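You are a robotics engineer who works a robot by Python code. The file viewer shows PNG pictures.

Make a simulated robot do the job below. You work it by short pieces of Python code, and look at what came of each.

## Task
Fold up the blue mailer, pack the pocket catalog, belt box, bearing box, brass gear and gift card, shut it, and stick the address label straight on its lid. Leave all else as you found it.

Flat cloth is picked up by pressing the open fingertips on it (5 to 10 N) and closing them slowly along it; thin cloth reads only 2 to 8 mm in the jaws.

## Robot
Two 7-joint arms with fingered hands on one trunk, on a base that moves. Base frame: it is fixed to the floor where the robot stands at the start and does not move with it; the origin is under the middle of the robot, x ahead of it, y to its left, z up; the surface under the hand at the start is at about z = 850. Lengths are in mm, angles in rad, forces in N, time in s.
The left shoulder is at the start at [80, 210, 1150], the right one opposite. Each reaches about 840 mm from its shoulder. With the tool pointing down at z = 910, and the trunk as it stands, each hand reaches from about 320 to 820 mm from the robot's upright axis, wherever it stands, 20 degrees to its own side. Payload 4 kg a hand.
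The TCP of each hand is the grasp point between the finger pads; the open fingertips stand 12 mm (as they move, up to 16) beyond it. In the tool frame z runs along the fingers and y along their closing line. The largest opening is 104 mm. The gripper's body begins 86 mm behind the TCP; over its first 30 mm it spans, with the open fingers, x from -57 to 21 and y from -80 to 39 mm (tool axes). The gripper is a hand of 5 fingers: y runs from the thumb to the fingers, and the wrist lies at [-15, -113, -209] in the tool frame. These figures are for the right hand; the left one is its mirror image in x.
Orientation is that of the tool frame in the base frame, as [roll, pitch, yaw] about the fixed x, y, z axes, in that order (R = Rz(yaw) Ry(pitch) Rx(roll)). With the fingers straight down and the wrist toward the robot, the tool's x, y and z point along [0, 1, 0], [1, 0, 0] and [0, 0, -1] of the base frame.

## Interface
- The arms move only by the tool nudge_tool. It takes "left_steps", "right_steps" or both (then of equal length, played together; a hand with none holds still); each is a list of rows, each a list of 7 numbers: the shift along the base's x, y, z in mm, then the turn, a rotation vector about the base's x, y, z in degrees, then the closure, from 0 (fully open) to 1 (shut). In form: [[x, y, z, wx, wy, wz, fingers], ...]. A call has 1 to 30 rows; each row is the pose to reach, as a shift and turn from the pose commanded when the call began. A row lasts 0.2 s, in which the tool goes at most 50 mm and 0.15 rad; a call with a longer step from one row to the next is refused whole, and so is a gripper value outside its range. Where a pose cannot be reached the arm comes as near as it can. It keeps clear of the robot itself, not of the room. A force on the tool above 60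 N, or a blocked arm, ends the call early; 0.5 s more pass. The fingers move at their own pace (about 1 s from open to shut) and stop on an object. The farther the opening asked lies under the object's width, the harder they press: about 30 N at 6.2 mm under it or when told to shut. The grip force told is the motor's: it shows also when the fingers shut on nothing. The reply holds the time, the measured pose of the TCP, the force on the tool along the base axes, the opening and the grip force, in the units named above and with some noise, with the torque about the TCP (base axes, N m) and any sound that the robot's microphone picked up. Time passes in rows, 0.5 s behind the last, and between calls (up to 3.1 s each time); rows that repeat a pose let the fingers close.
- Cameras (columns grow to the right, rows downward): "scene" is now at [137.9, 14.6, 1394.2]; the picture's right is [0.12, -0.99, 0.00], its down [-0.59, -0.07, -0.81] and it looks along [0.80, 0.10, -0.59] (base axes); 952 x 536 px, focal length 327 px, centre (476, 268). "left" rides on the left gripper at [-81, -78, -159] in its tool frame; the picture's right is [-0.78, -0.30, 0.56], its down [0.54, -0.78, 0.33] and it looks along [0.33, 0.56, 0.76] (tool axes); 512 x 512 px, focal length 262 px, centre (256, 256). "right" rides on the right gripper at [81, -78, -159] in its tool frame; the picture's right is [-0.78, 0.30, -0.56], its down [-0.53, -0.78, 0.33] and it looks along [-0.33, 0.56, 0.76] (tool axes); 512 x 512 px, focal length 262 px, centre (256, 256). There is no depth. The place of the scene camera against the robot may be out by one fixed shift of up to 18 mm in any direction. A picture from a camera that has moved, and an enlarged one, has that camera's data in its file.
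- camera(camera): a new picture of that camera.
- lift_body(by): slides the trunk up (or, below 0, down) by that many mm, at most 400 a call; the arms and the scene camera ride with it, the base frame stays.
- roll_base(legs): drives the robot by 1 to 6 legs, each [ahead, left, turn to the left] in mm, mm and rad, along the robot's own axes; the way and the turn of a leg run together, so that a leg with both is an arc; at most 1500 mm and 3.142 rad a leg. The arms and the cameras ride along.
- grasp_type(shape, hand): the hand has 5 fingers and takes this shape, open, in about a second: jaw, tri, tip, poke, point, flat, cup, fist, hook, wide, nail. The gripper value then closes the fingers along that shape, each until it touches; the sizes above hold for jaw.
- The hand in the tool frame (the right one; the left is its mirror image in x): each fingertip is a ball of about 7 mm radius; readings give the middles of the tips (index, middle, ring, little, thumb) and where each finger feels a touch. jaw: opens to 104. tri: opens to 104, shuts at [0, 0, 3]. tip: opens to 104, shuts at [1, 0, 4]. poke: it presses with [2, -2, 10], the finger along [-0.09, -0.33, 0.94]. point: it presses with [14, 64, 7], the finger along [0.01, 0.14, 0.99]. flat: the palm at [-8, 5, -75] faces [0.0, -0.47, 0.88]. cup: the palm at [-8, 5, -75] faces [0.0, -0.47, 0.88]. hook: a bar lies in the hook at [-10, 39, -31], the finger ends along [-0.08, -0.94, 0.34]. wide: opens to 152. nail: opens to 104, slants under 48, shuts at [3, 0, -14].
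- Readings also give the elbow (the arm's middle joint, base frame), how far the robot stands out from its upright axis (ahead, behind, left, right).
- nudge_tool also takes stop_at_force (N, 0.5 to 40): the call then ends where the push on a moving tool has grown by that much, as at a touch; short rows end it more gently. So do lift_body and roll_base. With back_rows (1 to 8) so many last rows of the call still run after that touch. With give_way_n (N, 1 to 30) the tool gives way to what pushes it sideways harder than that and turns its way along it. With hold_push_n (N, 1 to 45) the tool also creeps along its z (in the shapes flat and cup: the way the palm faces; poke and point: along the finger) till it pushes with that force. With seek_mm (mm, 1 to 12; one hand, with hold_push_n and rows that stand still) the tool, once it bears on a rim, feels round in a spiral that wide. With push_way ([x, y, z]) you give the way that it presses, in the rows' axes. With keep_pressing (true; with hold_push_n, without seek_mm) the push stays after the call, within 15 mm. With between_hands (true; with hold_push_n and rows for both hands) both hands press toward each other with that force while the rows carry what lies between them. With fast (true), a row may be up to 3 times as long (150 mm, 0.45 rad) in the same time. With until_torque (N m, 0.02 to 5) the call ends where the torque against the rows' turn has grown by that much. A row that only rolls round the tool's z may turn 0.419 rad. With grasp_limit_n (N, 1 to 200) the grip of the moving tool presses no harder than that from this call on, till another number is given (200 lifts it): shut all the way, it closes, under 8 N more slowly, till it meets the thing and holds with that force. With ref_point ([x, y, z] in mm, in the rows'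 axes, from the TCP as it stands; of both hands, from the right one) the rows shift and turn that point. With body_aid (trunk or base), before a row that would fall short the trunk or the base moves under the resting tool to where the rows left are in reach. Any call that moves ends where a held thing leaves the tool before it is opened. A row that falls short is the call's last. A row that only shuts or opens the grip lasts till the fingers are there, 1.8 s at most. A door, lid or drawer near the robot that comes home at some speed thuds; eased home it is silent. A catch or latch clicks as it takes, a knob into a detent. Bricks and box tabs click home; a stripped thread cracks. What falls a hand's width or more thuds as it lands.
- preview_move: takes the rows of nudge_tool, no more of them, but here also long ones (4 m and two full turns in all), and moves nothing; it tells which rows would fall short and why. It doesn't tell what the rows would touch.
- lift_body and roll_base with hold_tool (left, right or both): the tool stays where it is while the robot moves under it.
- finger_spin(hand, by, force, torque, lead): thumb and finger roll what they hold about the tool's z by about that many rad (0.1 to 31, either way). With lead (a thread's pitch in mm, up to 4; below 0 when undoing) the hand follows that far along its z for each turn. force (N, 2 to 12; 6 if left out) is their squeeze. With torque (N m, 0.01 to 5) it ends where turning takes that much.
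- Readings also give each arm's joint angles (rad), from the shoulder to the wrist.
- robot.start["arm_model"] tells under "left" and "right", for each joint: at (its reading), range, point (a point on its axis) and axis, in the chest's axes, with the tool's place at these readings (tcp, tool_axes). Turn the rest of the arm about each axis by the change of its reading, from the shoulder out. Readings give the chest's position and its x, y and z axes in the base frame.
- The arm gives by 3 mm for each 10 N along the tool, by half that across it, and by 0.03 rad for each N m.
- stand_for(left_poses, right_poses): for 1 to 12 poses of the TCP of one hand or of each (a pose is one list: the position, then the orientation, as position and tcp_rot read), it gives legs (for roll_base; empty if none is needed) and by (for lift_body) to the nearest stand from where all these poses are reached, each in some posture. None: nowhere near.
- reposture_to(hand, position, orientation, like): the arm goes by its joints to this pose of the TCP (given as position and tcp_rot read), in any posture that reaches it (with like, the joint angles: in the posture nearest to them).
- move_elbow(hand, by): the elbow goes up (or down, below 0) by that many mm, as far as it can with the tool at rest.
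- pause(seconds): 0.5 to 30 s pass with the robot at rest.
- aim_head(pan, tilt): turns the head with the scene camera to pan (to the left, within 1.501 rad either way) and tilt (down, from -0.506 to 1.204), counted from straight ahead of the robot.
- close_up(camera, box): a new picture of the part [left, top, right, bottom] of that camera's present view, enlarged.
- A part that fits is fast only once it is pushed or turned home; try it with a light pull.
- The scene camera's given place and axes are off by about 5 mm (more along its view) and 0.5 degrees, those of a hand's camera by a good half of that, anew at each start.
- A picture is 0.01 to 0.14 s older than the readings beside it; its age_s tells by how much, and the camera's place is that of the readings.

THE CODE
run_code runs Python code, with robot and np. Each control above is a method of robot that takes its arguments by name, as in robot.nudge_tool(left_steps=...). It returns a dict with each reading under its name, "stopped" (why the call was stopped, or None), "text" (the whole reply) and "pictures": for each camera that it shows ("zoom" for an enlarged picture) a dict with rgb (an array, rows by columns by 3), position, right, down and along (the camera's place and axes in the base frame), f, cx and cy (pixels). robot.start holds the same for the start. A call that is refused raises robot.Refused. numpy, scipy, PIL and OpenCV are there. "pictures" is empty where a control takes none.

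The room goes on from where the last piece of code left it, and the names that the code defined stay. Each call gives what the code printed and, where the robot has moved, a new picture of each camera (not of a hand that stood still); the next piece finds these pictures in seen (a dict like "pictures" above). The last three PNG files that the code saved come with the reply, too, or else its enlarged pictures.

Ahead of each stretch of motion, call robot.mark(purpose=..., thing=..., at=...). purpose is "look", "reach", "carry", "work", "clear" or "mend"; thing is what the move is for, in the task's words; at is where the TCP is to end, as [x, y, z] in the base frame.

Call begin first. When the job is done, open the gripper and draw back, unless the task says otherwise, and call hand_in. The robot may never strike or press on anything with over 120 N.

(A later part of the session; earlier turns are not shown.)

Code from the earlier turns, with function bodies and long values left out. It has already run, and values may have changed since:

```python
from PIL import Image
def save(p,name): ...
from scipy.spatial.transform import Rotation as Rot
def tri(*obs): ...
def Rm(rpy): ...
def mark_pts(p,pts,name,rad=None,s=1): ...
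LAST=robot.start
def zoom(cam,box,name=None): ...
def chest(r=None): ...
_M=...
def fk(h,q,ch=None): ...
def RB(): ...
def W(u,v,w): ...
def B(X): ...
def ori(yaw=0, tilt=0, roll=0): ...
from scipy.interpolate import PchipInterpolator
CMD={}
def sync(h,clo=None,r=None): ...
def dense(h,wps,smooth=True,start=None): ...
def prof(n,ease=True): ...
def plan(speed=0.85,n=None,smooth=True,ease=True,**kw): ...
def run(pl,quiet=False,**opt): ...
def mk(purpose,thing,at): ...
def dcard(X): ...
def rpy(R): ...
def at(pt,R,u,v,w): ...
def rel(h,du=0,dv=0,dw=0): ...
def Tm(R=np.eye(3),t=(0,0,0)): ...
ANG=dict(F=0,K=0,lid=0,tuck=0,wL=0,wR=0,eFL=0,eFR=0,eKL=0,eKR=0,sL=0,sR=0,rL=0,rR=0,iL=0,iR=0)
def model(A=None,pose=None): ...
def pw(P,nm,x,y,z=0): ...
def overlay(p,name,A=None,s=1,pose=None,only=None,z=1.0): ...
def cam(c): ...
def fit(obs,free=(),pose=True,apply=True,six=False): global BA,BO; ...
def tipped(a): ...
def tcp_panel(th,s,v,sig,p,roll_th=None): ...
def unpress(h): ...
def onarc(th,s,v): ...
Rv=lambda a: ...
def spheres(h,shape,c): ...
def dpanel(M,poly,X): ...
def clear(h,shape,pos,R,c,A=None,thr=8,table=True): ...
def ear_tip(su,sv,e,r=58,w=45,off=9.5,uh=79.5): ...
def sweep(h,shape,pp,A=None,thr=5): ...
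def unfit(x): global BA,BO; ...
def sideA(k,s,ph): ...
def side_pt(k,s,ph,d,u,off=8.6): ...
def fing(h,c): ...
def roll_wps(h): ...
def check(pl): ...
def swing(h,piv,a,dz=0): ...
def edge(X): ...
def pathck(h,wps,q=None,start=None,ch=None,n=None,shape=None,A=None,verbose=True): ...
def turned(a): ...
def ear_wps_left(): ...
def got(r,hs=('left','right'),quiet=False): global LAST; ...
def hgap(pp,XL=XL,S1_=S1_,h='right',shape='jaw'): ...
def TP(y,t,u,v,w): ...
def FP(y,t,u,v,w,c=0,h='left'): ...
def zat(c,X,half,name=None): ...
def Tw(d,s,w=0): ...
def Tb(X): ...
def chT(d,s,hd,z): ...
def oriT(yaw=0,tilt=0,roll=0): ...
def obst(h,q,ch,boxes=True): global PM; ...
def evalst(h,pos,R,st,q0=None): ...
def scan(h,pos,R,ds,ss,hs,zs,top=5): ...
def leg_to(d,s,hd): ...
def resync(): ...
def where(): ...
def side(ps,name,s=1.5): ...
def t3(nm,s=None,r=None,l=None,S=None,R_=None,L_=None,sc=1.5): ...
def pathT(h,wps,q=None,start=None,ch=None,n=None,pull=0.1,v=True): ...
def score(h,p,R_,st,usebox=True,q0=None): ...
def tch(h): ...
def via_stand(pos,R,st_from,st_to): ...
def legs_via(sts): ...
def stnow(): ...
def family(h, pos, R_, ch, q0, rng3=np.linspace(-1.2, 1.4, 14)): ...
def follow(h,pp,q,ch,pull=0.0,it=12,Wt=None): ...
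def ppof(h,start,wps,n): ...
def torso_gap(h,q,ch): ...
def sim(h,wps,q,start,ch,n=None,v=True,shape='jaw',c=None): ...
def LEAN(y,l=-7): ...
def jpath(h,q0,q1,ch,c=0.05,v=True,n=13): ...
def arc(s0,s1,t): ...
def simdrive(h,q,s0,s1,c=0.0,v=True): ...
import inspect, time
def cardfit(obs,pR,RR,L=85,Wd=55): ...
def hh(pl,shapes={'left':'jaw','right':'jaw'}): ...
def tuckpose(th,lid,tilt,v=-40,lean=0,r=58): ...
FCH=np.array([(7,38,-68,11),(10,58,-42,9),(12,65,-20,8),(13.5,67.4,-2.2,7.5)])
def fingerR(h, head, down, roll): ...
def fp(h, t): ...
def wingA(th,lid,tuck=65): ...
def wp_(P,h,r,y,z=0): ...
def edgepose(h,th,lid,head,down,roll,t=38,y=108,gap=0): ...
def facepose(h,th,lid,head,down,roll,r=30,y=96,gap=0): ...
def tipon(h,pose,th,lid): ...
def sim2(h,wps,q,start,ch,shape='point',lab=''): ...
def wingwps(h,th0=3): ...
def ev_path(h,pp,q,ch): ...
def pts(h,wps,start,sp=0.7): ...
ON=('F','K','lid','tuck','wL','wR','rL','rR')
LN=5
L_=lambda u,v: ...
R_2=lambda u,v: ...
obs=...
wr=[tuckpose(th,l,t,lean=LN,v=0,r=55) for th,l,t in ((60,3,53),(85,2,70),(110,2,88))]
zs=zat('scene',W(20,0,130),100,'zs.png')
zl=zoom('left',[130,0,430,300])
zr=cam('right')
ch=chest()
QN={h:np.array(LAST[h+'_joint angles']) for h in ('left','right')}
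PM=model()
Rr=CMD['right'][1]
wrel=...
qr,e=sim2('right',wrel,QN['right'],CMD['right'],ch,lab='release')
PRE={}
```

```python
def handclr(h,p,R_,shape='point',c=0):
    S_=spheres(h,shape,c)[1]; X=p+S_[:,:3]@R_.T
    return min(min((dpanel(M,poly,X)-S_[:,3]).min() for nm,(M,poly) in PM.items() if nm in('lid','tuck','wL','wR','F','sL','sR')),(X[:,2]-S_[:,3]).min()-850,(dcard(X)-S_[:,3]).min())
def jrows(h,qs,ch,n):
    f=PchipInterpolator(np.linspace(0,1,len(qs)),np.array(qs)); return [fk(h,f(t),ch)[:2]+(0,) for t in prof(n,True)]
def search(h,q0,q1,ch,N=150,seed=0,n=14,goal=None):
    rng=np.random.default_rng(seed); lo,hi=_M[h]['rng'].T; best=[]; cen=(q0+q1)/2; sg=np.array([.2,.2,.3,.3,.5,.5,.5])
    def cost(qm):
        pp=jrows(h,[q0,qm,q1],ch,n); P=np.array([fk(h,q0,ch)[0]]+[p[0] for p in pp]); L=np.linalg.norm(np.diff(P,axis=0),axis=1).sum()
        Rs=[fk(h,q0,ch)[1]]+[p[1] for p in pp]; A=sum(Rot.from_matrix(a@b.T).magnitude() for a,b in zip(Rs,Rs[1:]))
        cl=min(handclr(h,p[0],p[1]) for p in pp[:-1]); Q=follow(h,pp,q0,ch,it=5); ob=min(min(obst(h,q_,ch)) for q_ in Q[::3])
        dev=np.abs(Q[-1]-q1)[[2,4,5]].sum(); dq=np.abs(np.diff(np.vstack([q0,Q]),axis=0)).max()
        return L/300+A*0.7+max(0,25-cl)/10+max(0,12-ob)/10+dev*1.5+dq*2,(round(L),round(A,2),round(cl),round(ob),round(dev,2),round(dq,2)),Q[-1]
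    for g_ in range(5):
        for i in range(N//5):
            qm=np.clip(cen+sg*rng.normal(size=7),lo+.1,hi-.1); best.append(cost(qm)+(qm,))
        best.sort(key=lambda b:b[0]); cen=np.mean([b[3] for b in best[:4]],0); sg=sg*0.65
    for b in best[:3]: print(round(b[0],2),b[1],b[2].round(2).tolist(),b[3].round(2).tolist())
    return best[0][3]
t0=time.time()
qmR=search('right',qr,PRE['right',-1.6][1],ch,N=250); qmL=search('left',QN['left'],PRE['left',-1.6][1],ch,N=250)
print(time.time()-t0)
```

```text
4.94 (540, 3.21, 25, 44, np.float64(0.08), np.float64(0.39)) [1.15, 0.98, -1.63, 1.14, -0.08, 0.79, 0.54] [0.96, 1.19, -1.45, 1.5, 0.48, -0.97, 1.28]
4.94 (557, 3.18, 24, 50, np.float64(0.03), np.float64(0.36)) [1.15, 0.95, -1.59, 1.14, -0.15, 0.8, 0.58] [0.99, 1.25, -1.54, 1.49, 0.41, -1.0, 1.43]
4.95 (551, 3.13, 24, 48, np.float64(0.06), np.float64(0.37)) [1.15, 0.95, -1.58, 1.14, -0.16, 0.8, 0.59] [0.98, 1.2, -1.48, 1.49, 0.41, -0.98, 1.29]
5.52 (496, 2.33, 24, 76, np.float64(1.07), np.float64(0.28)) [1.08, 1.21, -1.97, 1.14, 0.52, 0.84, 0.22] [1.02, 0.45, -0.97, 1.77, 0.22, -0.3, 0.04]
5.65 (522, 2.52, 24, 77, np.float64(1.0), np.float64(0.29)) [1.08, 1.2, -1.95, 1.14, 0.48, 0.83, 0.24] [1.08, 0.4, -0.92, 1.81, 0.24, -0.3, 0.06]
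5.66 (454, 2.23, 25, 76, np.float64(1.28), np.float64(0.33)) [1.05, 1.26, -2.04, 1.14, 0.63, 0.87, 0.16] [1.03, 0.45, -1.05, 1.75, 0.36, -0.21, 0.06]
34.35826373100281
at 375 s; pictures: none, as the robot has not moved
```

```python
q1=PRE['right',-1.6][1]; rng=np.random.default_rng(1); best=[]
q_a,e_a=sim2('right',wrel[:2],QN['right'],CMD['right'],ch,lab='release')
def cost2(x):
    pos=W(x[0],x[1],x[2]); R_=ori(x[3],x[4],x[5])
    pp=pts('right',[(pos,R_,0.3)],e_a,0.8); Q=follow('right',pp,q_a,ch,it=5); qm=Q[-1]
    p2=[fk('right',qm+(q1-qm)*t,ch)[:2] for t in np.linspace(0,1,10)]
    P=np.array([e_a[0]]+[p[0] for p in p2]); L=np.linalg.norm(np.diff(P,axis=0),axis=1).sum()
    Rs=[e_a[1]]+[p[1] for p in p2]; A=sum(Rot.from_matrix(a@b.T).magnitude() for a,b in zip(Rs,Rs[1:]))
    cl=min([handclr('right',*p) for p in p2[:-1]]+[handclr('right',p[0],p[1],'jaw',0.4)+10 for p in pp[2:]])
    low=min(p[0][2] for p in p2)-min(p2[0][0][2],p2[-1][0][2]); ob=min(min(obst('right',qm+(q1-qm)*t,ch)) for t in (0,.3,.6))
    return L/300+A*0.7+max(0,28-cl)/8+max(0,-low-25)/10+max(0,20-ob)/10,(round(L),round(A,2),round(cl),round(low),round(ob)),qm,x
cen=np.array([-90,-100,200,30,50,0.]); sg=np.array([50,60,40,20,20,20.])
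for g_ in range(6):
    for i in range(40): best.append(cost2(cen+sg*rng.normal(size=6)))
    best.sort(key=lambda b:b[0]); cen=np.mean([b[3] for b in best[:4]],0); sg*=0.7
for b in best[:4]: print(round(b[0],2),b[1],b[2].round(2).tolist(),b[3].round())
jpath('right',best[0][2],q1,ch,c=0)
```

```text
release r card 374 table 56 box 37 margin 0.42 torso 83 err 0.0 dqmax 0.09 sum 0.6 [0.37, 0.99, -1.99, 1.51, -1.27, -1.58, 2.04] elb [-146. -417.  226.]
2.46 (308, 2.04, 30, -2, 68) [1.03, 1.63, -1.93, 1.86, -1.17, 0.1, 2.53] [ -64. -100.  167.   54.   27.   -7.]
2.47 (310, 2.05, 28, -5, 68) [1.03, 1.69, -2.01, 1.86, -1.08, 0.02, 2.49] [ -61. -116.  158.   51.   26.   -7.]
2.48 (303, 2.09, 29, 0, 69) [1.05, 1.67, -1.93, 1.84, -1.03, 0.13, 2.47] [ -60. -114.  170.   52.   25.   -5.]
2.49 (315, 2.06, 29, -13, 64) [0.96, 1.71, -2.04, 1.84, -1.13, 0.0, 2.46] [ -60. -104.  148.   56.   24.  -13.]
  joint path: card 569 table 72 box 68 hand-card 496 hand-box -0 low 76 torso 120 tilt -64 [[56.0, -200.0, 167.0], [93.0, -233.0, 146.0], [120.0, -258.0, 134.0], [144.0, -287.0, 130.0], [168.0, -335.0, 132.0]]
at 375 s; pictures: none, as the robot has not moved
```

```python
def cost3(x):
    c,info,qm,x=cost2(x); E=[fk('right',q_,ch)[2][3] for q_ in (q_a,qm,q1)]; el=np.linalg.norm(E[1]-E[0])+np.linalg.norm(E[2]-E[1])
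    return c+el/150+max(0,0.5-abs(qm[5]))*2,info+(round(el),),qm,x
best=[]
for cen0 in ([-90,-100,200,30,50,0.],[-120,-150,220,10,30,0.]):
    bb=[]; cen=np.array(cen0); sg=np.array([50,60,40,20,20,20.])
    for g_ in range(7):
        for i in range(36): bb.append(cost3(cen+sg*rng.normal(size=6)))
        bb.sort(key=lambda b:b[0]); cen=np.mean([b[3] for b in bb[:4]],0); sg*=0.75
    for b in bb[:3]: print(round(b[0],2),b[1],b[2].round(2).tolist(),b[3].round())
    best+=bb[:1]
```

```text
4.26 (296, 2.79, 30, -8, 77, 198) [1.16, 0.96, -1.57, 1.64, -1.21, 0.51, 2.88] [-45. -91. 165.  39.  35.  41.]
4.36 (293, 2.96, 29, -5, 74, 195) [1.15, 0.97, -1.58, 1.64, -1.14, 0.49, 2.94] [-45. -87. 172.  38.  34.  48.]
4.38 (286, 3.03, 28, -2, 65, 195) [1.06, 0.94, -1.47, 1.5, -1.1, 0.67, 2.84] [-37. -87. 161.  42.  32.  48.]
5.53 (550, 1.96, 22, -25, 54, 243) [0.95, 1.14, -2.21, 2.48, -0.66, -1.41, 1.84] [-175.  -63.  231.   14.   48.   16.]
5.56 (557, 1.87, 21, -25, 52, 224) [0.89, 1.09, -2.18, 2.47, -0.64, -1.49, 1.69] [-176.  -64.  226.   12.   47.   10.]
5.56 (542, 1.94, 21, -20, 57, 229) [0.9, 1.11, -2.15, 2.45, -0.64, -1.41, 1.81] [-168.  -50.  235.   14.   48.   16.]
at 375 s; pictures: none, as the robot has not moved
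```

```python
wr=wrel[:2]+[(W(-165,-70,235),ori(14,45,12),0.5)]
qm,e=sim2('right',wr,QN['right'],CMD['right'],ch,lab='release'); jpath('right',qm,q1,ch,c=0.6)
print([round(handclr('right',*fk('right',qm+(q1-qm)*t,ch)[:2])) for t in np.linspace(0,1,12)])
mk('clear','blue mailer: tuck flap',W(-165,-70,235))
r=run(plan(right=wr,speed=0.6))
zs=zat('scene',W(20,0,130),100,'zs.png'); zl=zoom('left',[130,0,430,300]); zr=cam('right'); side([zl,zr],'zlr.png')
```

```text
release r card 374 table 56 box 37 margin 0.08 torso 27 err 0.0 dqmax 0.14 sum 3.9 [0.97, 1.19, -2.09, 2.49, -0.49, -1.34, 1.74] elb [-232. -551.  283.]
  joint path: card 533 table 72 box 58 hand-card 487 hand-box -5 low 93 torso 29 tilt -64 [[-45.0, -170.0, 235.0], [34.0, -155.0, 182.0], [104.0, -183.0, 144.0], [153.0, -245.0, 128.0], [168.0, -335.0, 132.0]]
[133, 104, 80, 64, 58, 55, 54, 40, 28, 20, 19, 20]
t 379.6 stopped:  {}
L [-104.1  251.8  163.4] yaw -50 roll -0 tilt 15 F [0.7 0.3 0.4] gap 71.3 grip 0.1 elb [-431.   381.8  145.9] q [1.13, 0.7, -0.8, 1.77, 1.31, -1.57, -0.71]
R [-164.   -71.5  234.8] yaw 14 roll 12 tilt 45 F [ 0.1 -0.  -0.6] gap 50.6 grip 0.1 elb [-348.  -451.7  285.3] q [0.97, 1.2, -2.09, 2.5, -0.48, -1.35, 1.74]
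at 380 s; pictures: scene, right, zs.png, zlr.png
```

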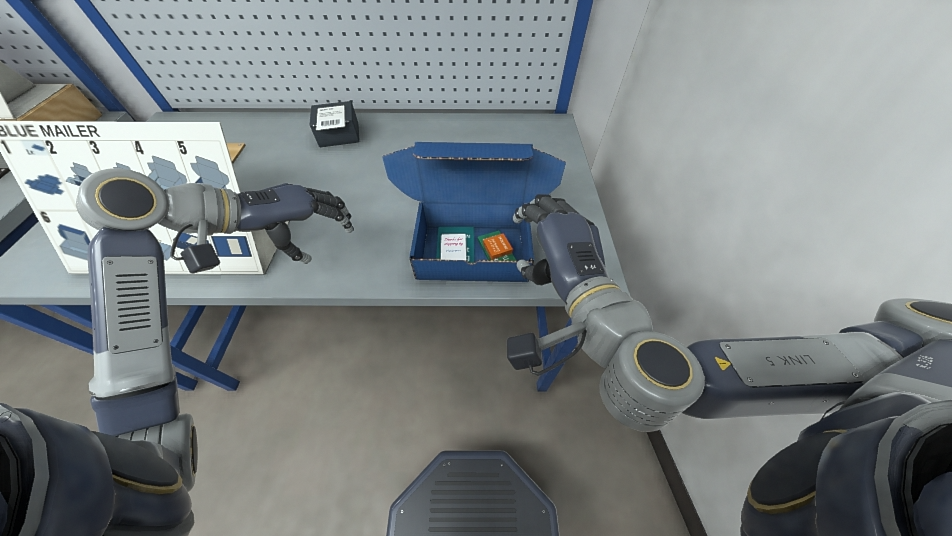

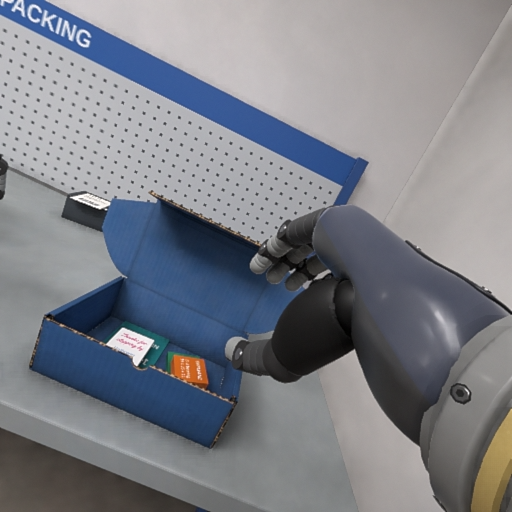

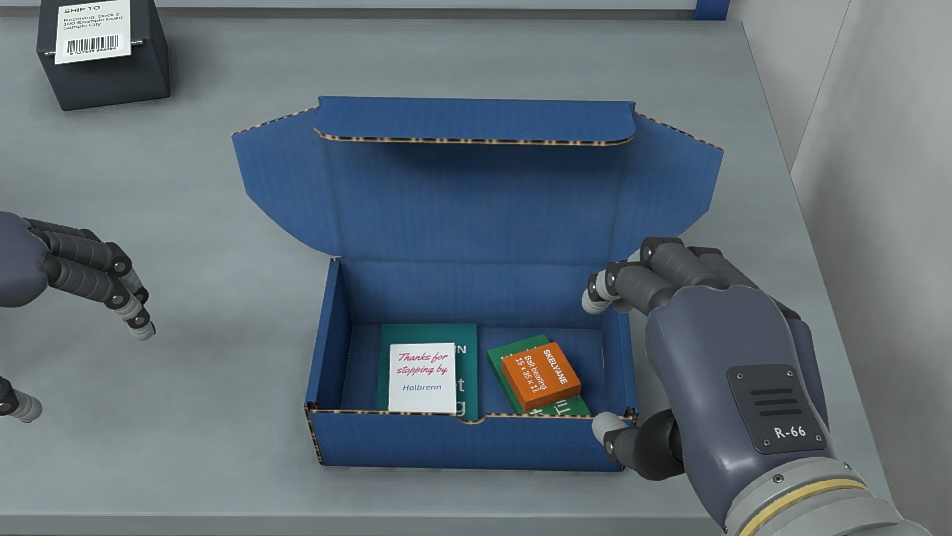

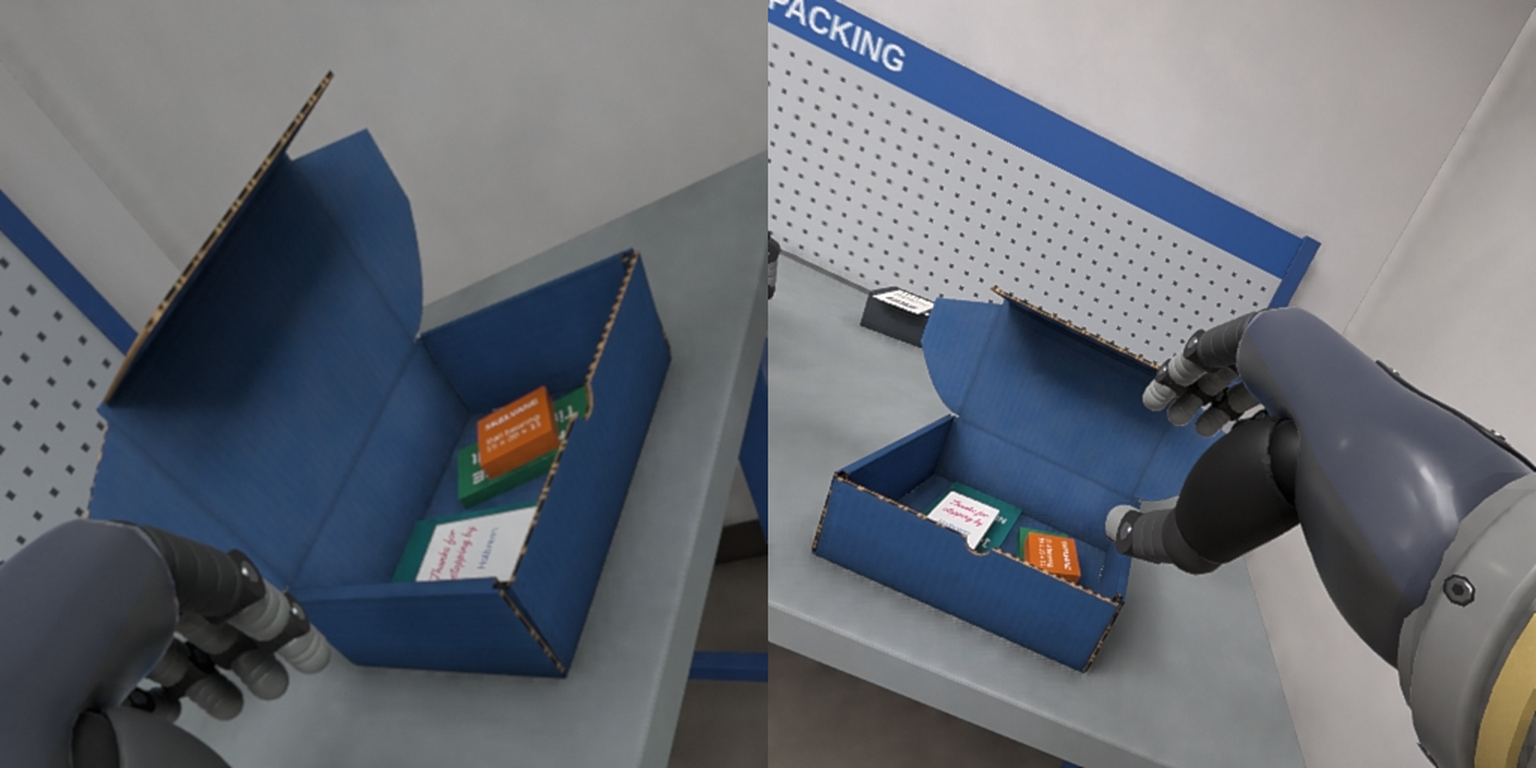

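```python
obs=[(zs,'F',0,-118,322,463),(zs,'F',77.5,-118,307,409),(zs,'F',77.5,118,636,418),(zs,'wL',69,-119,231,135),(zs,'wL',69,-66,246,194),(zs,'wR',69,119,723,150),(zs,'wR',69,66,709,209),(zs,'lid',0,110,340,259),(zs,'lid',150,110,319,97),(zs,'lid',150,-110,635,102),(zs,'tuck',72,85,342,138),(zs,'tuck',72,-85,606,143),
 (zl,'F',0,-118,*L_(564,673)),(zl,'F',77.5,-118,*L_(510,582)),(zl,'F',77.5,118,*L_(636,254)),(zl,'F',0,118,*L_(668,355)),(zl,'lid',150,110,*L_(100,408)),(zl,'wR',69,119,*L_(367,130)),(zl,'wR',69,66,*L_(410,203)),(zl,'lid',0,-110,*L_(417,338)),(zl,'lid',0,110,*L_(289,588)),
 (zr,'F',0,-118,*R_2(815,552)),(zr,'F',77.5,-118,*R_2(837,474)),(zr,'F',77.5,118,*R_2(1119,602)),(zr,'F',0,118,*R_2(1085,670)),(zr,'wL',69,-119,*R_2(934,298)),(zr,'wL',69,-66,*R_2(923,343)),(zr,'lid',0,110,*R_2(958,417))]
x=fit(obs,free=('lid','tuck','wL','wR','F'),apply=True); PM=model()
overlay(zs,'ov.png',only=ON); overlay(zl,'ovl.png',s=2,only=ON); overlay(zr,'ovr.png',s=2,only=ON)
for nm,(a_,b_) in {'wLtop':((231,135),None),}.items(): pass
print(B(tri((zs,231,135),(zr,*R_2(934,298)))[0]),B(pw(PM,'wL',69,-119)),B(tri((zs,723,150),(zl,*L_(367,130)))[0]),B(pw(PM,'wR',69,119)))
```

```text
pose [ 2.1  1.4 -1.2  0.   0.  -0. ] {'lid': 1.8, 'tuck': 76.6, 'wL': 1.5, 'wR': 7.3, 'F': 87.7} res [3.4 2.3 1.9 0.5 0.1 3.  2.  4.4 1.4 2.  0.4 2.9 2.3 3.  1.5 5.2 2.7 1.4 1.4 7.6 1.2 2.3 2.4 1.  3.7 1.9 3.2 2.2]
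[ 79.6 180.  197.5] [ 79.8 179.  198.9] [  69.6 -175.3  201. ] [  72.8 -178.4  199. ]
at 380 s; pictures: ov.png, ovl.png, ovr.png
```

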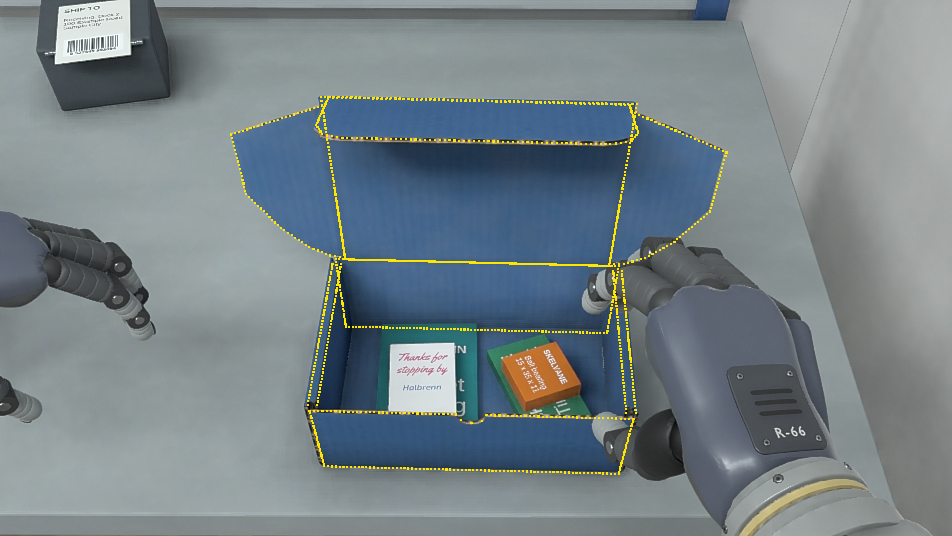

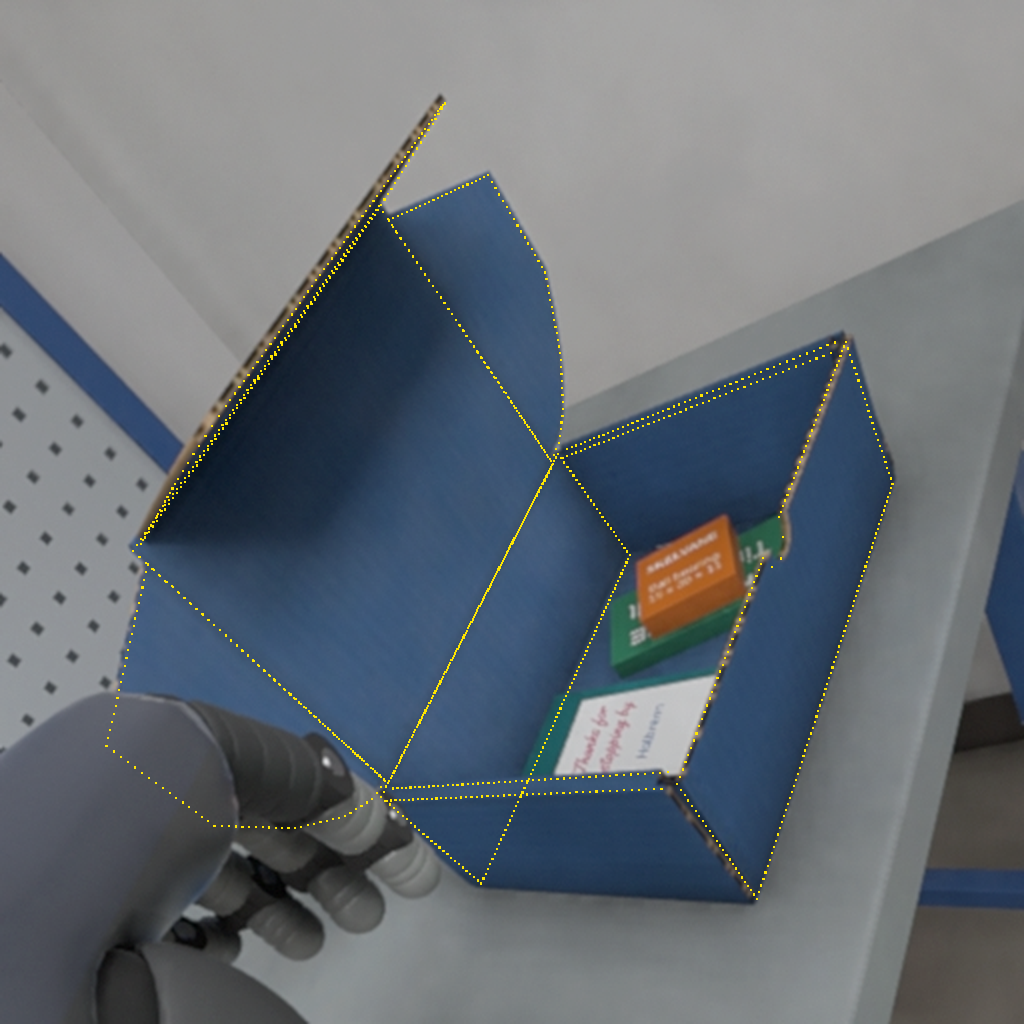

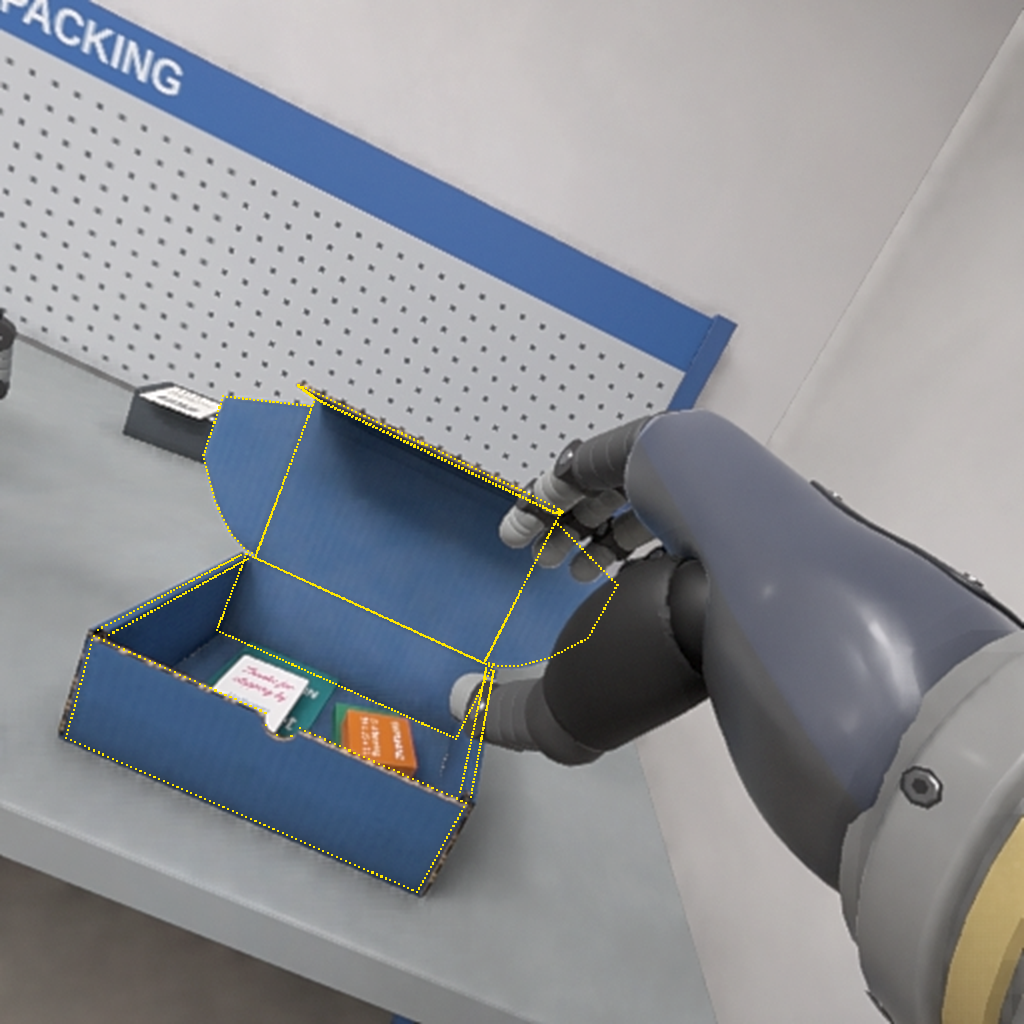

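```python
def wingA(th,lid,tuck=77): return {'wL':th,'wR':th,'lid':lid,'tuck':tuck}
ch=chest(); QN={h:np.array(LAST[h+'_joint angles']) for h in ('left','right')}
TH0={'left':1.5,'right':7.3}; ok=True
for h in ('right','left'):
    m=1 if h=='left' else -1
    a,b,c=wingwps(h,TH0[h]); pre=(a[0][0]+RB()@[-70,m*5,0],a[0][1]); pp=pts(h,a+b+c,(pre[0],pre[1],0))
    q,mg,P,dc,dt,db=family(h,pre[0],pre[1],ch,np.array([1.1,0.96,-1.6,1.2,-0.1,0.8,0.55]),np.array([-1.65]))[0]
    Q,o,err,sm=ev_path(h,pp,q,ch); print(h,np.round(q,2).tolist(),'->',np.round(Q[-1],2).tolist(),o.round(2),'%.1f %.1f'%(sm,err))
    oo=jpath(h,QN[h],q,ch,c=0.6); cl=[round(handclr(h,*fk(h,QN[h]+(q-QN[h])*t,ch)[:2])) for t in np.linspace(0,1,12)]; print(cl)
    PRE[h]=(pre,q); ok&=min(cl)>12 and oo[0]>25
print(ok)
if ok:
    for h in ('right','left'):
        pre,q=PRE[h]
        mk('reach','blue mailer: lid wings',pre[0])
        got(robot.grasp_type(shape='point',hand=h),quiet=True)
        r=robot.reposture_to(hand=h,position=[float(v) for v in pre[0]],orientation=[float(v) for v in rpy(pre[1])],like=[float(v) for v in q]); got(r,hs=(h,)); sync(h,0)
    resync()
    for h in ('left','right'): print(h,LAST[h+'_fingertips'])
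```

```text
right [1.17, 0.98, -1.65, 1.19, -0.06, 0.75, 0.52] -> [1.51, 0.76, -1.98, 1.78, -0.09, -0.08, 0.3] [596.5  68.8  55.    0.4  93.4] 5.1 0.0
  joint path: card 537 table 73 box 62 hand-card 491 hand-box -0 low 92 torso 28 tilt -64 [[-47.0, -172.0, 235.0], [28.0, -159.0, 177.0], [95.0, -185.0, 137.0], [145.0, -244.0, 123.0], [165.0, -334.0, 132.0]]
[132, 103, 78, 60, 54, 50, 47, 48, 33, 24, 21, 20]
left [1.07, 1.03, -1.65, 1.06, 0.01, 0.84, 0.51] -> [1.45, 0.83, -1.96, 1.73, -0.01, -0.01, 0.3] [ 2.3 68.9 55.   0.4 97.6] 5.2 0.0
  joint path: card 48 table 71 box 98 hand-card 70 hand-box 28 low 93 torso 92 tilt -66 [[15.0, 149.0, 163.0], [141.0, 204.0, 143.0], [222.0, 246.0, 158.0], [245.0, 212.0, 178.0], [183.0, 135.0, 132.0]]
[114, 98, 72, 86, 74, 62, 61, 70, 79, 74, 29, 20]
True
t 384.5 stopped:  {}
R [  49.  -235.8  132. ] yaw 42 roll -29 tilt 60 F [-0.3 -0.1  0.1] gap 0.3 grip 0.0 elb [-411.7 -455.7  208.8] q [1.18, 0.96, -1.62, 1.19, -0.11, 0.76, 0.55]
t 389.8 stopped:  {}
L [ 55.4 233.2 131.7] yaw -42 roll 29 tilt 60 F [ 1.1  1.1 -0.2] gap 96.0 grip 0.1 elb [-400.8  434.7  228.1] q [1.08, 1.01, -1.63, 1.07, -0.03, 0.83, 0.53]
  touch left [[52.0, 177.9, 173.7], None, None, None, None]
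left [[-13.9, 60.3, 0.7], [10.2, -6.8, -56.2], [25.6, -10.3, -63.3], [37.1, -10.1, -67.3], [-18.3, 30.7, -27.3]]
right [[13.6, 62.5, -0.1], [-10.2, -7.7, -56.8], [-24.8, -10.0, -63.2], [-36.6, -10.0, -67.3], [17.7, 30.3, -27.3]]
at 390 s; pictures: scene, right, left
```

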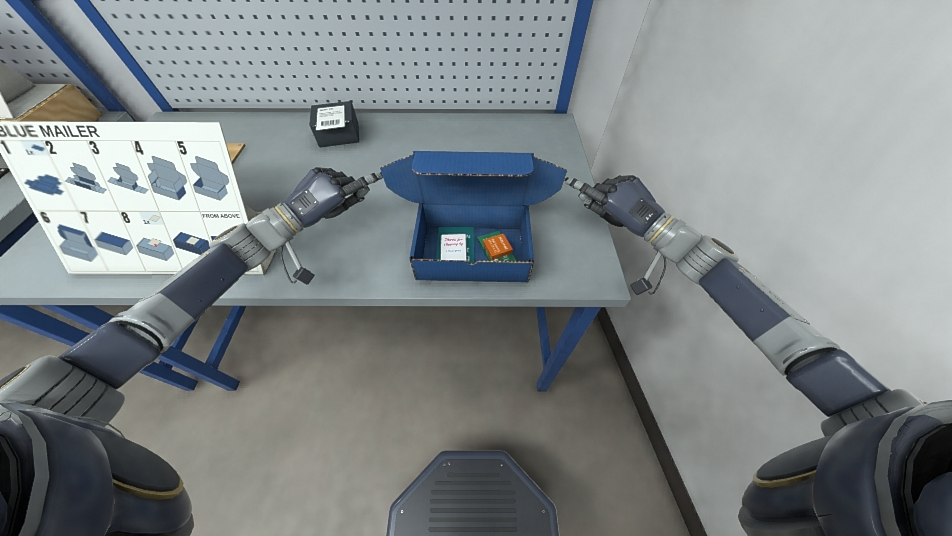

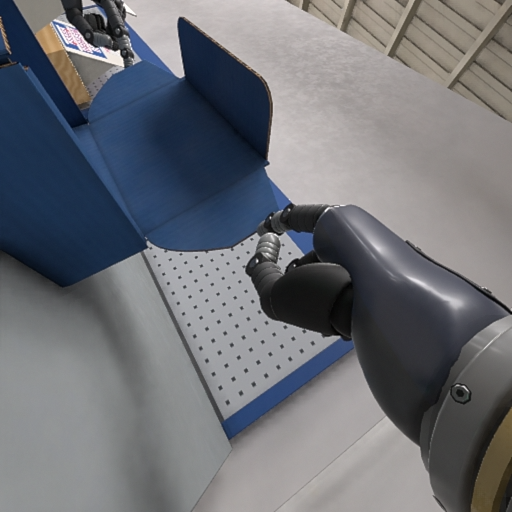

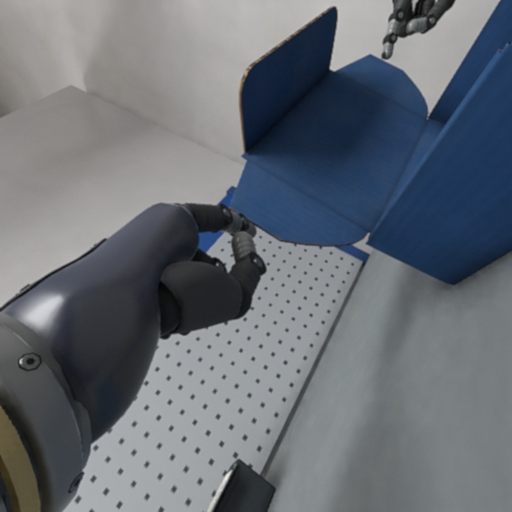

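```python
zs=zat('scene',W(40,0,140),100,'zs.png'); zl=zoom('left',[160,0,480,320]); zr=zoom('right',[32,0,352,320]); side([zl,zr],'zlr.png')
def fmark(p,h,name,s=1):
    pos=np.array(LAST[h+'_position']); R_=Rm(LAST[h+'_tcp_rot']); m=np.array([1 if h=='right' else -1,1,1])
    return [pos+R_@(v[:3]*m) for v in FCH]
z1=zat('scene',W(40,215,160),24); z2=zat('scene',W(40,-215,160),24)
mark_pts(z1,fmark(z1,'left',''),'z1.png',rad=8); mark_pts(z2,fmark(z2,'right',''),'z2.png',rad=8)
Image.fromarray(np.vstack([np.array(Image.open('z1.png')),np.array(Image.open('z2.png'))])).save('zf.png')
save(zs,'zs.png'); side([zl,zr],'zlr.png')
```

```text
at 390 s; pictures: zf.png, zs.png, zlr.png
```

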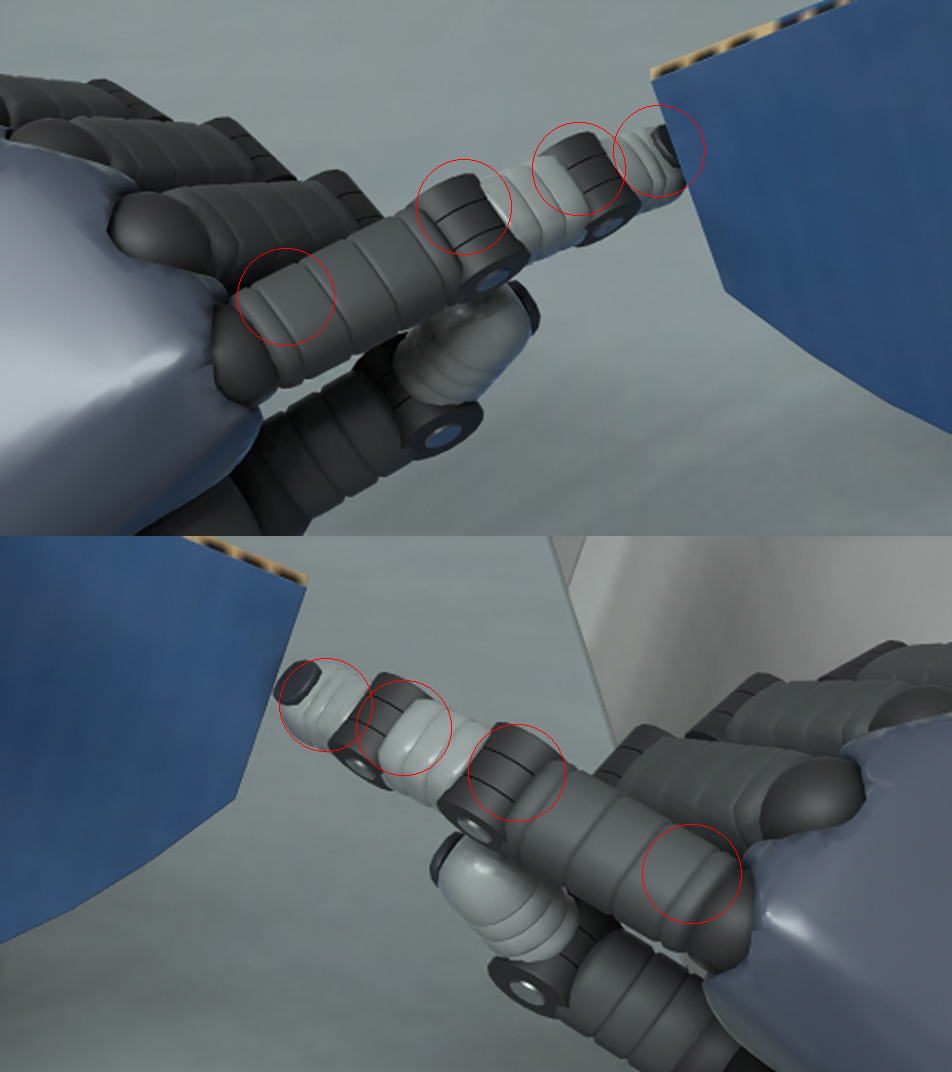

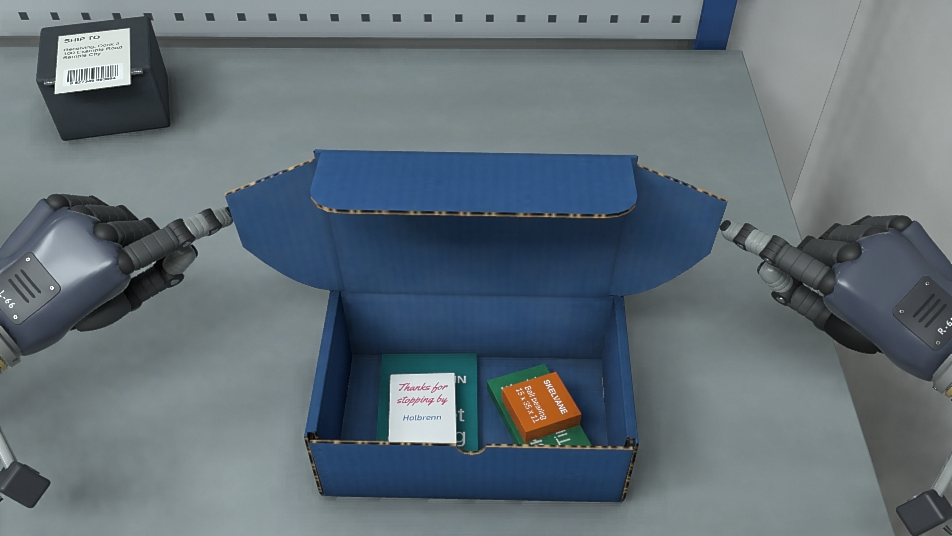

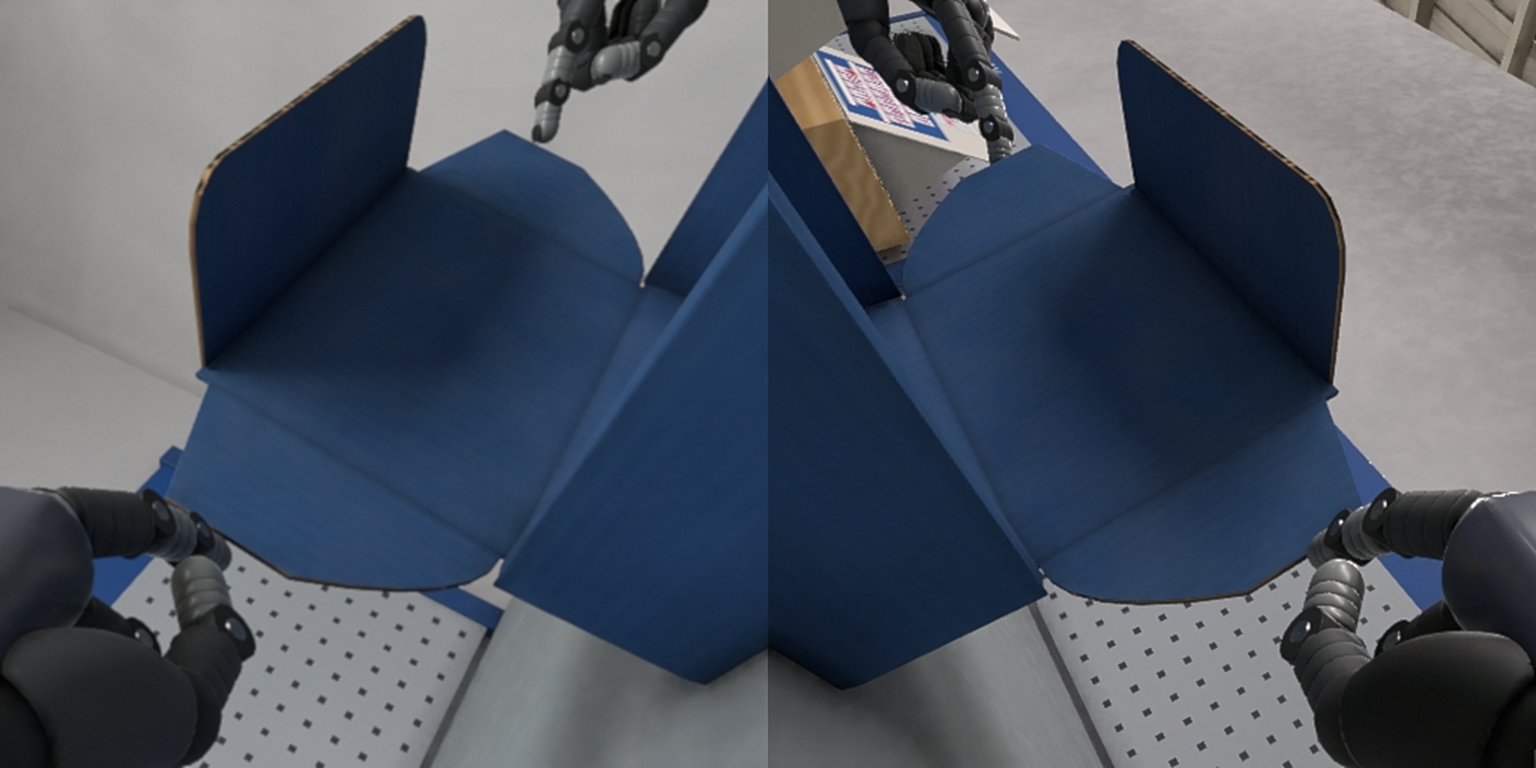

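```python
FCH=np.array([(9,34,-74,11),(11,52.5,-40,9),(12.5,59.5,-18,8),(13.6,62.6,0,7.3)])
_sp=spheres
def spheres(h,shape,c):
    n,S_=_sp(h,shape,c)
    if shape=='point':
        S_=S_.copy(); m=np.array([1 if h=='right' else -1,1,1,1])
        for k,v in zip(('iMCP','iPIP','iDIP','itip'),FCH): S_[n.index(k)]=v*m
        S_[n.index('ttip')]=np.array([17.7,30.3,-27.3,8.5])*m
    return n,S_
obs=[(zs,'F',0,-118,322,493),(zs,'F',77.5,-118,307,440),(zs,'F',77.5,118,636,447),(zs,'F',0,118,624,500),(zs,'wL',69,-119,226,194),(zs,'wL',69,-66,243,247),(zs,'wR',69,119,727,202),(zs,'wR',69,66,711,254),(zs,'lid',150,110,314,151),(zs,'lid',150,-110,637,156),(zs,'tuck',72,85,337,211),(zs,'tuck',72,-85,606,216),
 (zl,'lid',150,110,*L_(197,376)),(zl,'lid',150,-110,*L_(421,169)),(zl,'wR',69,119,*L_(504,130)),(zl,'wR',69,66,*L_(584,168)),(zl,'wL',69,-66,*L_(290,577)),(zl,'lid',0,110,*L_(501,558)),(zl,'lid',0,-110,*L_(641,285)),(zl,'base',77,120,*L_(704,683)),
 (zr,'lid',150,-110,*R_2(1338,393)),(zr,'lid',150,110,*R_2(1124,186)),(zr,'wL',69,-119,*R_2(1036,143)),(zr,'wL',69,-66,*R_2(962,179)),(zr,'wR',69,66,*R_2(1249,593)),(zr,'lid',0,-110,*R_2(1041,569)),(zr,'lid',0,110,*R_2(903,296)),(zr,'base',77,-120,*R_2(842,689))]
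x=fit(obs,free=('lid','tuck','wL','wR','F','K'),apply=False)
A1=dict(zip(('lid','tuck','wL','wR','F','K'),x[6:])); pose1=Tm(Rot.from_euler('z',x[2],degrees=True).as_matrix(),(x[0],x[1],0)); P1=model(A1,pose1)
for nm,a_,b_,o1,o2 in (('wL',69,-66,(zl,*L_(290,577)),(zr,*R_2(962,179))),('wR',69,66,(zl,*L_(584,168)),(zr,*R_2(1249,593))),('lid',150,110,(zl,*L_(197,376)),(zr,*R_2(1124,186))),('lid',150,-110,(zl,*L_(421,169)),(zr,*R_2(1338,393))),('lid',0,110,(zl,*L_(501,558)),(zr,*R_2(903,296))),('lid',0,-110,(zl,*L_(641,285)),(zr,*R_2(1041,569)))):
    X,res=tri(o1,o2); print(nm,B(X),res.round(1),B(pw(P1,nm,a_,b_)))
```

```text
pose [ 0.5  0.5  0.1  0.  -0.  -0. ] {'lid': 4.0, 'tuck': 75.2, 'wL': 8.3, 'wR': 7.3, 'F': 88.2, 'K': 93.4} res [3.  1.7 2.2 5.4 2.  1.5 3.7 2.9 1.5 3.6 0.7 3.1 1.8 6.6 2.1 2.  2.1 5.6 4.6 1.1 1.  4.  0.6 2.7 2.1 5.6 4.8 2.1]
wL [ 52.9 178.4 146.2] [0.3 0.3] [ 54.3 178.8 144. ]
wR [  53.5 -178.5  145.3] [0.6 0.6] [  55.8 -177.9  144.2]
lid [ 51.7 112.5 226.9] [2.5 2.5] [ 53.3 110.5 228.6]
lid [  50.3 -113.2  225.3] [2.2 2.2] [  53.5 -109.5  228.6]
lid [ 71.1 112.3  84.7] [0.4 0.4] [ 72.7 110.5  79.9]
lid [  71.3 -111.1   84.6] [0.5 0.5] [  73.  -109.5   79.9]
at 390 s; pictures: none, as the robot has not moved
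```

```python
def wingA(th,lid,tuck=76): return {'wL':th,'wR':th,'lid':lid-(0 if lid<2.5 else 3.4),'K':87.6 if lid<2.5 else 91.0,'tuck':tuck}
ch=chest(); QN={h:np.array(LAST[h+'_joint angles']) for h in ('left','right')}
RO=23; WP={}
for h in ('left','right'):
    m=1 if h=='left' else -1; R1=fingerR(h,35,17,26); R2=fingerR(h,34,17,RO); tp=fp(h,0)[0]
    WP[h]=[(at(tp,R1,60,m*195,176),R1),(at(tp,R2,86,m*193,176),R2),edgepose(h,5,2.4,34,17,RO,t=30,y=107,gap=4)]
    print(h,B(WP[h][-1][0]+R2@tp))
    sim2(h,WP[h],QN[h],CMD[h],ch)
    ev,s=dense(h,WP[h]); sweep(h,'point',ev(np.linspace(0,1,16)),A=wingA(5,2.4),thr=4)
```

```text
left [105.7 173.8 177.6]
     l card 40 table 75 box 61 margin 0.77 torso 113 err 0.0 dqmax 0.09 sum 0.7 [0.92, 1.02, -1.55, 0.97, 0.03, 0.71, 0.58] elb [-237.  326.  227.]
right [ 105.7 -173.8  177.6]
     r card 678 table 77 box 59 margin 0.69 torso 115 err 0.0 dqmax 0.08 sum 0.7 [0.99, 0.96, -1.52, 1.07, -0.04, 0.63, 0.59] elb [-258. -526.  212.]
at 390 s; pictures: none, as the robot has not moved
```

```python
mk('reach','blue mailer: lid wings',WP['right'][-1][0])
r=run(plan(left=WP['left'],right=WP['right'],speed=0.3))
for h in ('left','right'): print(h,LAST[h+'_fingertips'][0])
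def shots(n=''):
    global zs,zl,zr
    zs=zat('scene',W(30,0,140),95,'zs.png'); zl=zoom('left',[160,0,480,320]); zr=zoom('right',[32,0,352,320]); side([zl,zr],'zlr.png')
shots()
```

```text
t 392.3 stopped:  {}
L [101.7 220.6 134.2] yaw -38 roll 24 tilt 59 F [ 1.1 -0.9 -0.7] gap 96.0 grip 0.1 elb [-371.3  418.5  226.6] q [0.94, 1.02, -1.55, 0.99, 0.02, 0.7, 0.58]
R [ 101.  -218.7  133.6] yaw 37 roll -24 tilt 59 F [-0.5 -0.2  0.3] gap 0.3 grip 0.0 elb [-374.  -436.6  209.7] q [1.0, 0.96, -1.52, 1.09, -0.05, 0.62, 0.59]
left [-14.1, 61.6, 0.5]
right [13.6, 62.5, -0.1]
at 392 s; pictures: scene, right, left, zs.png, zlr.png
```

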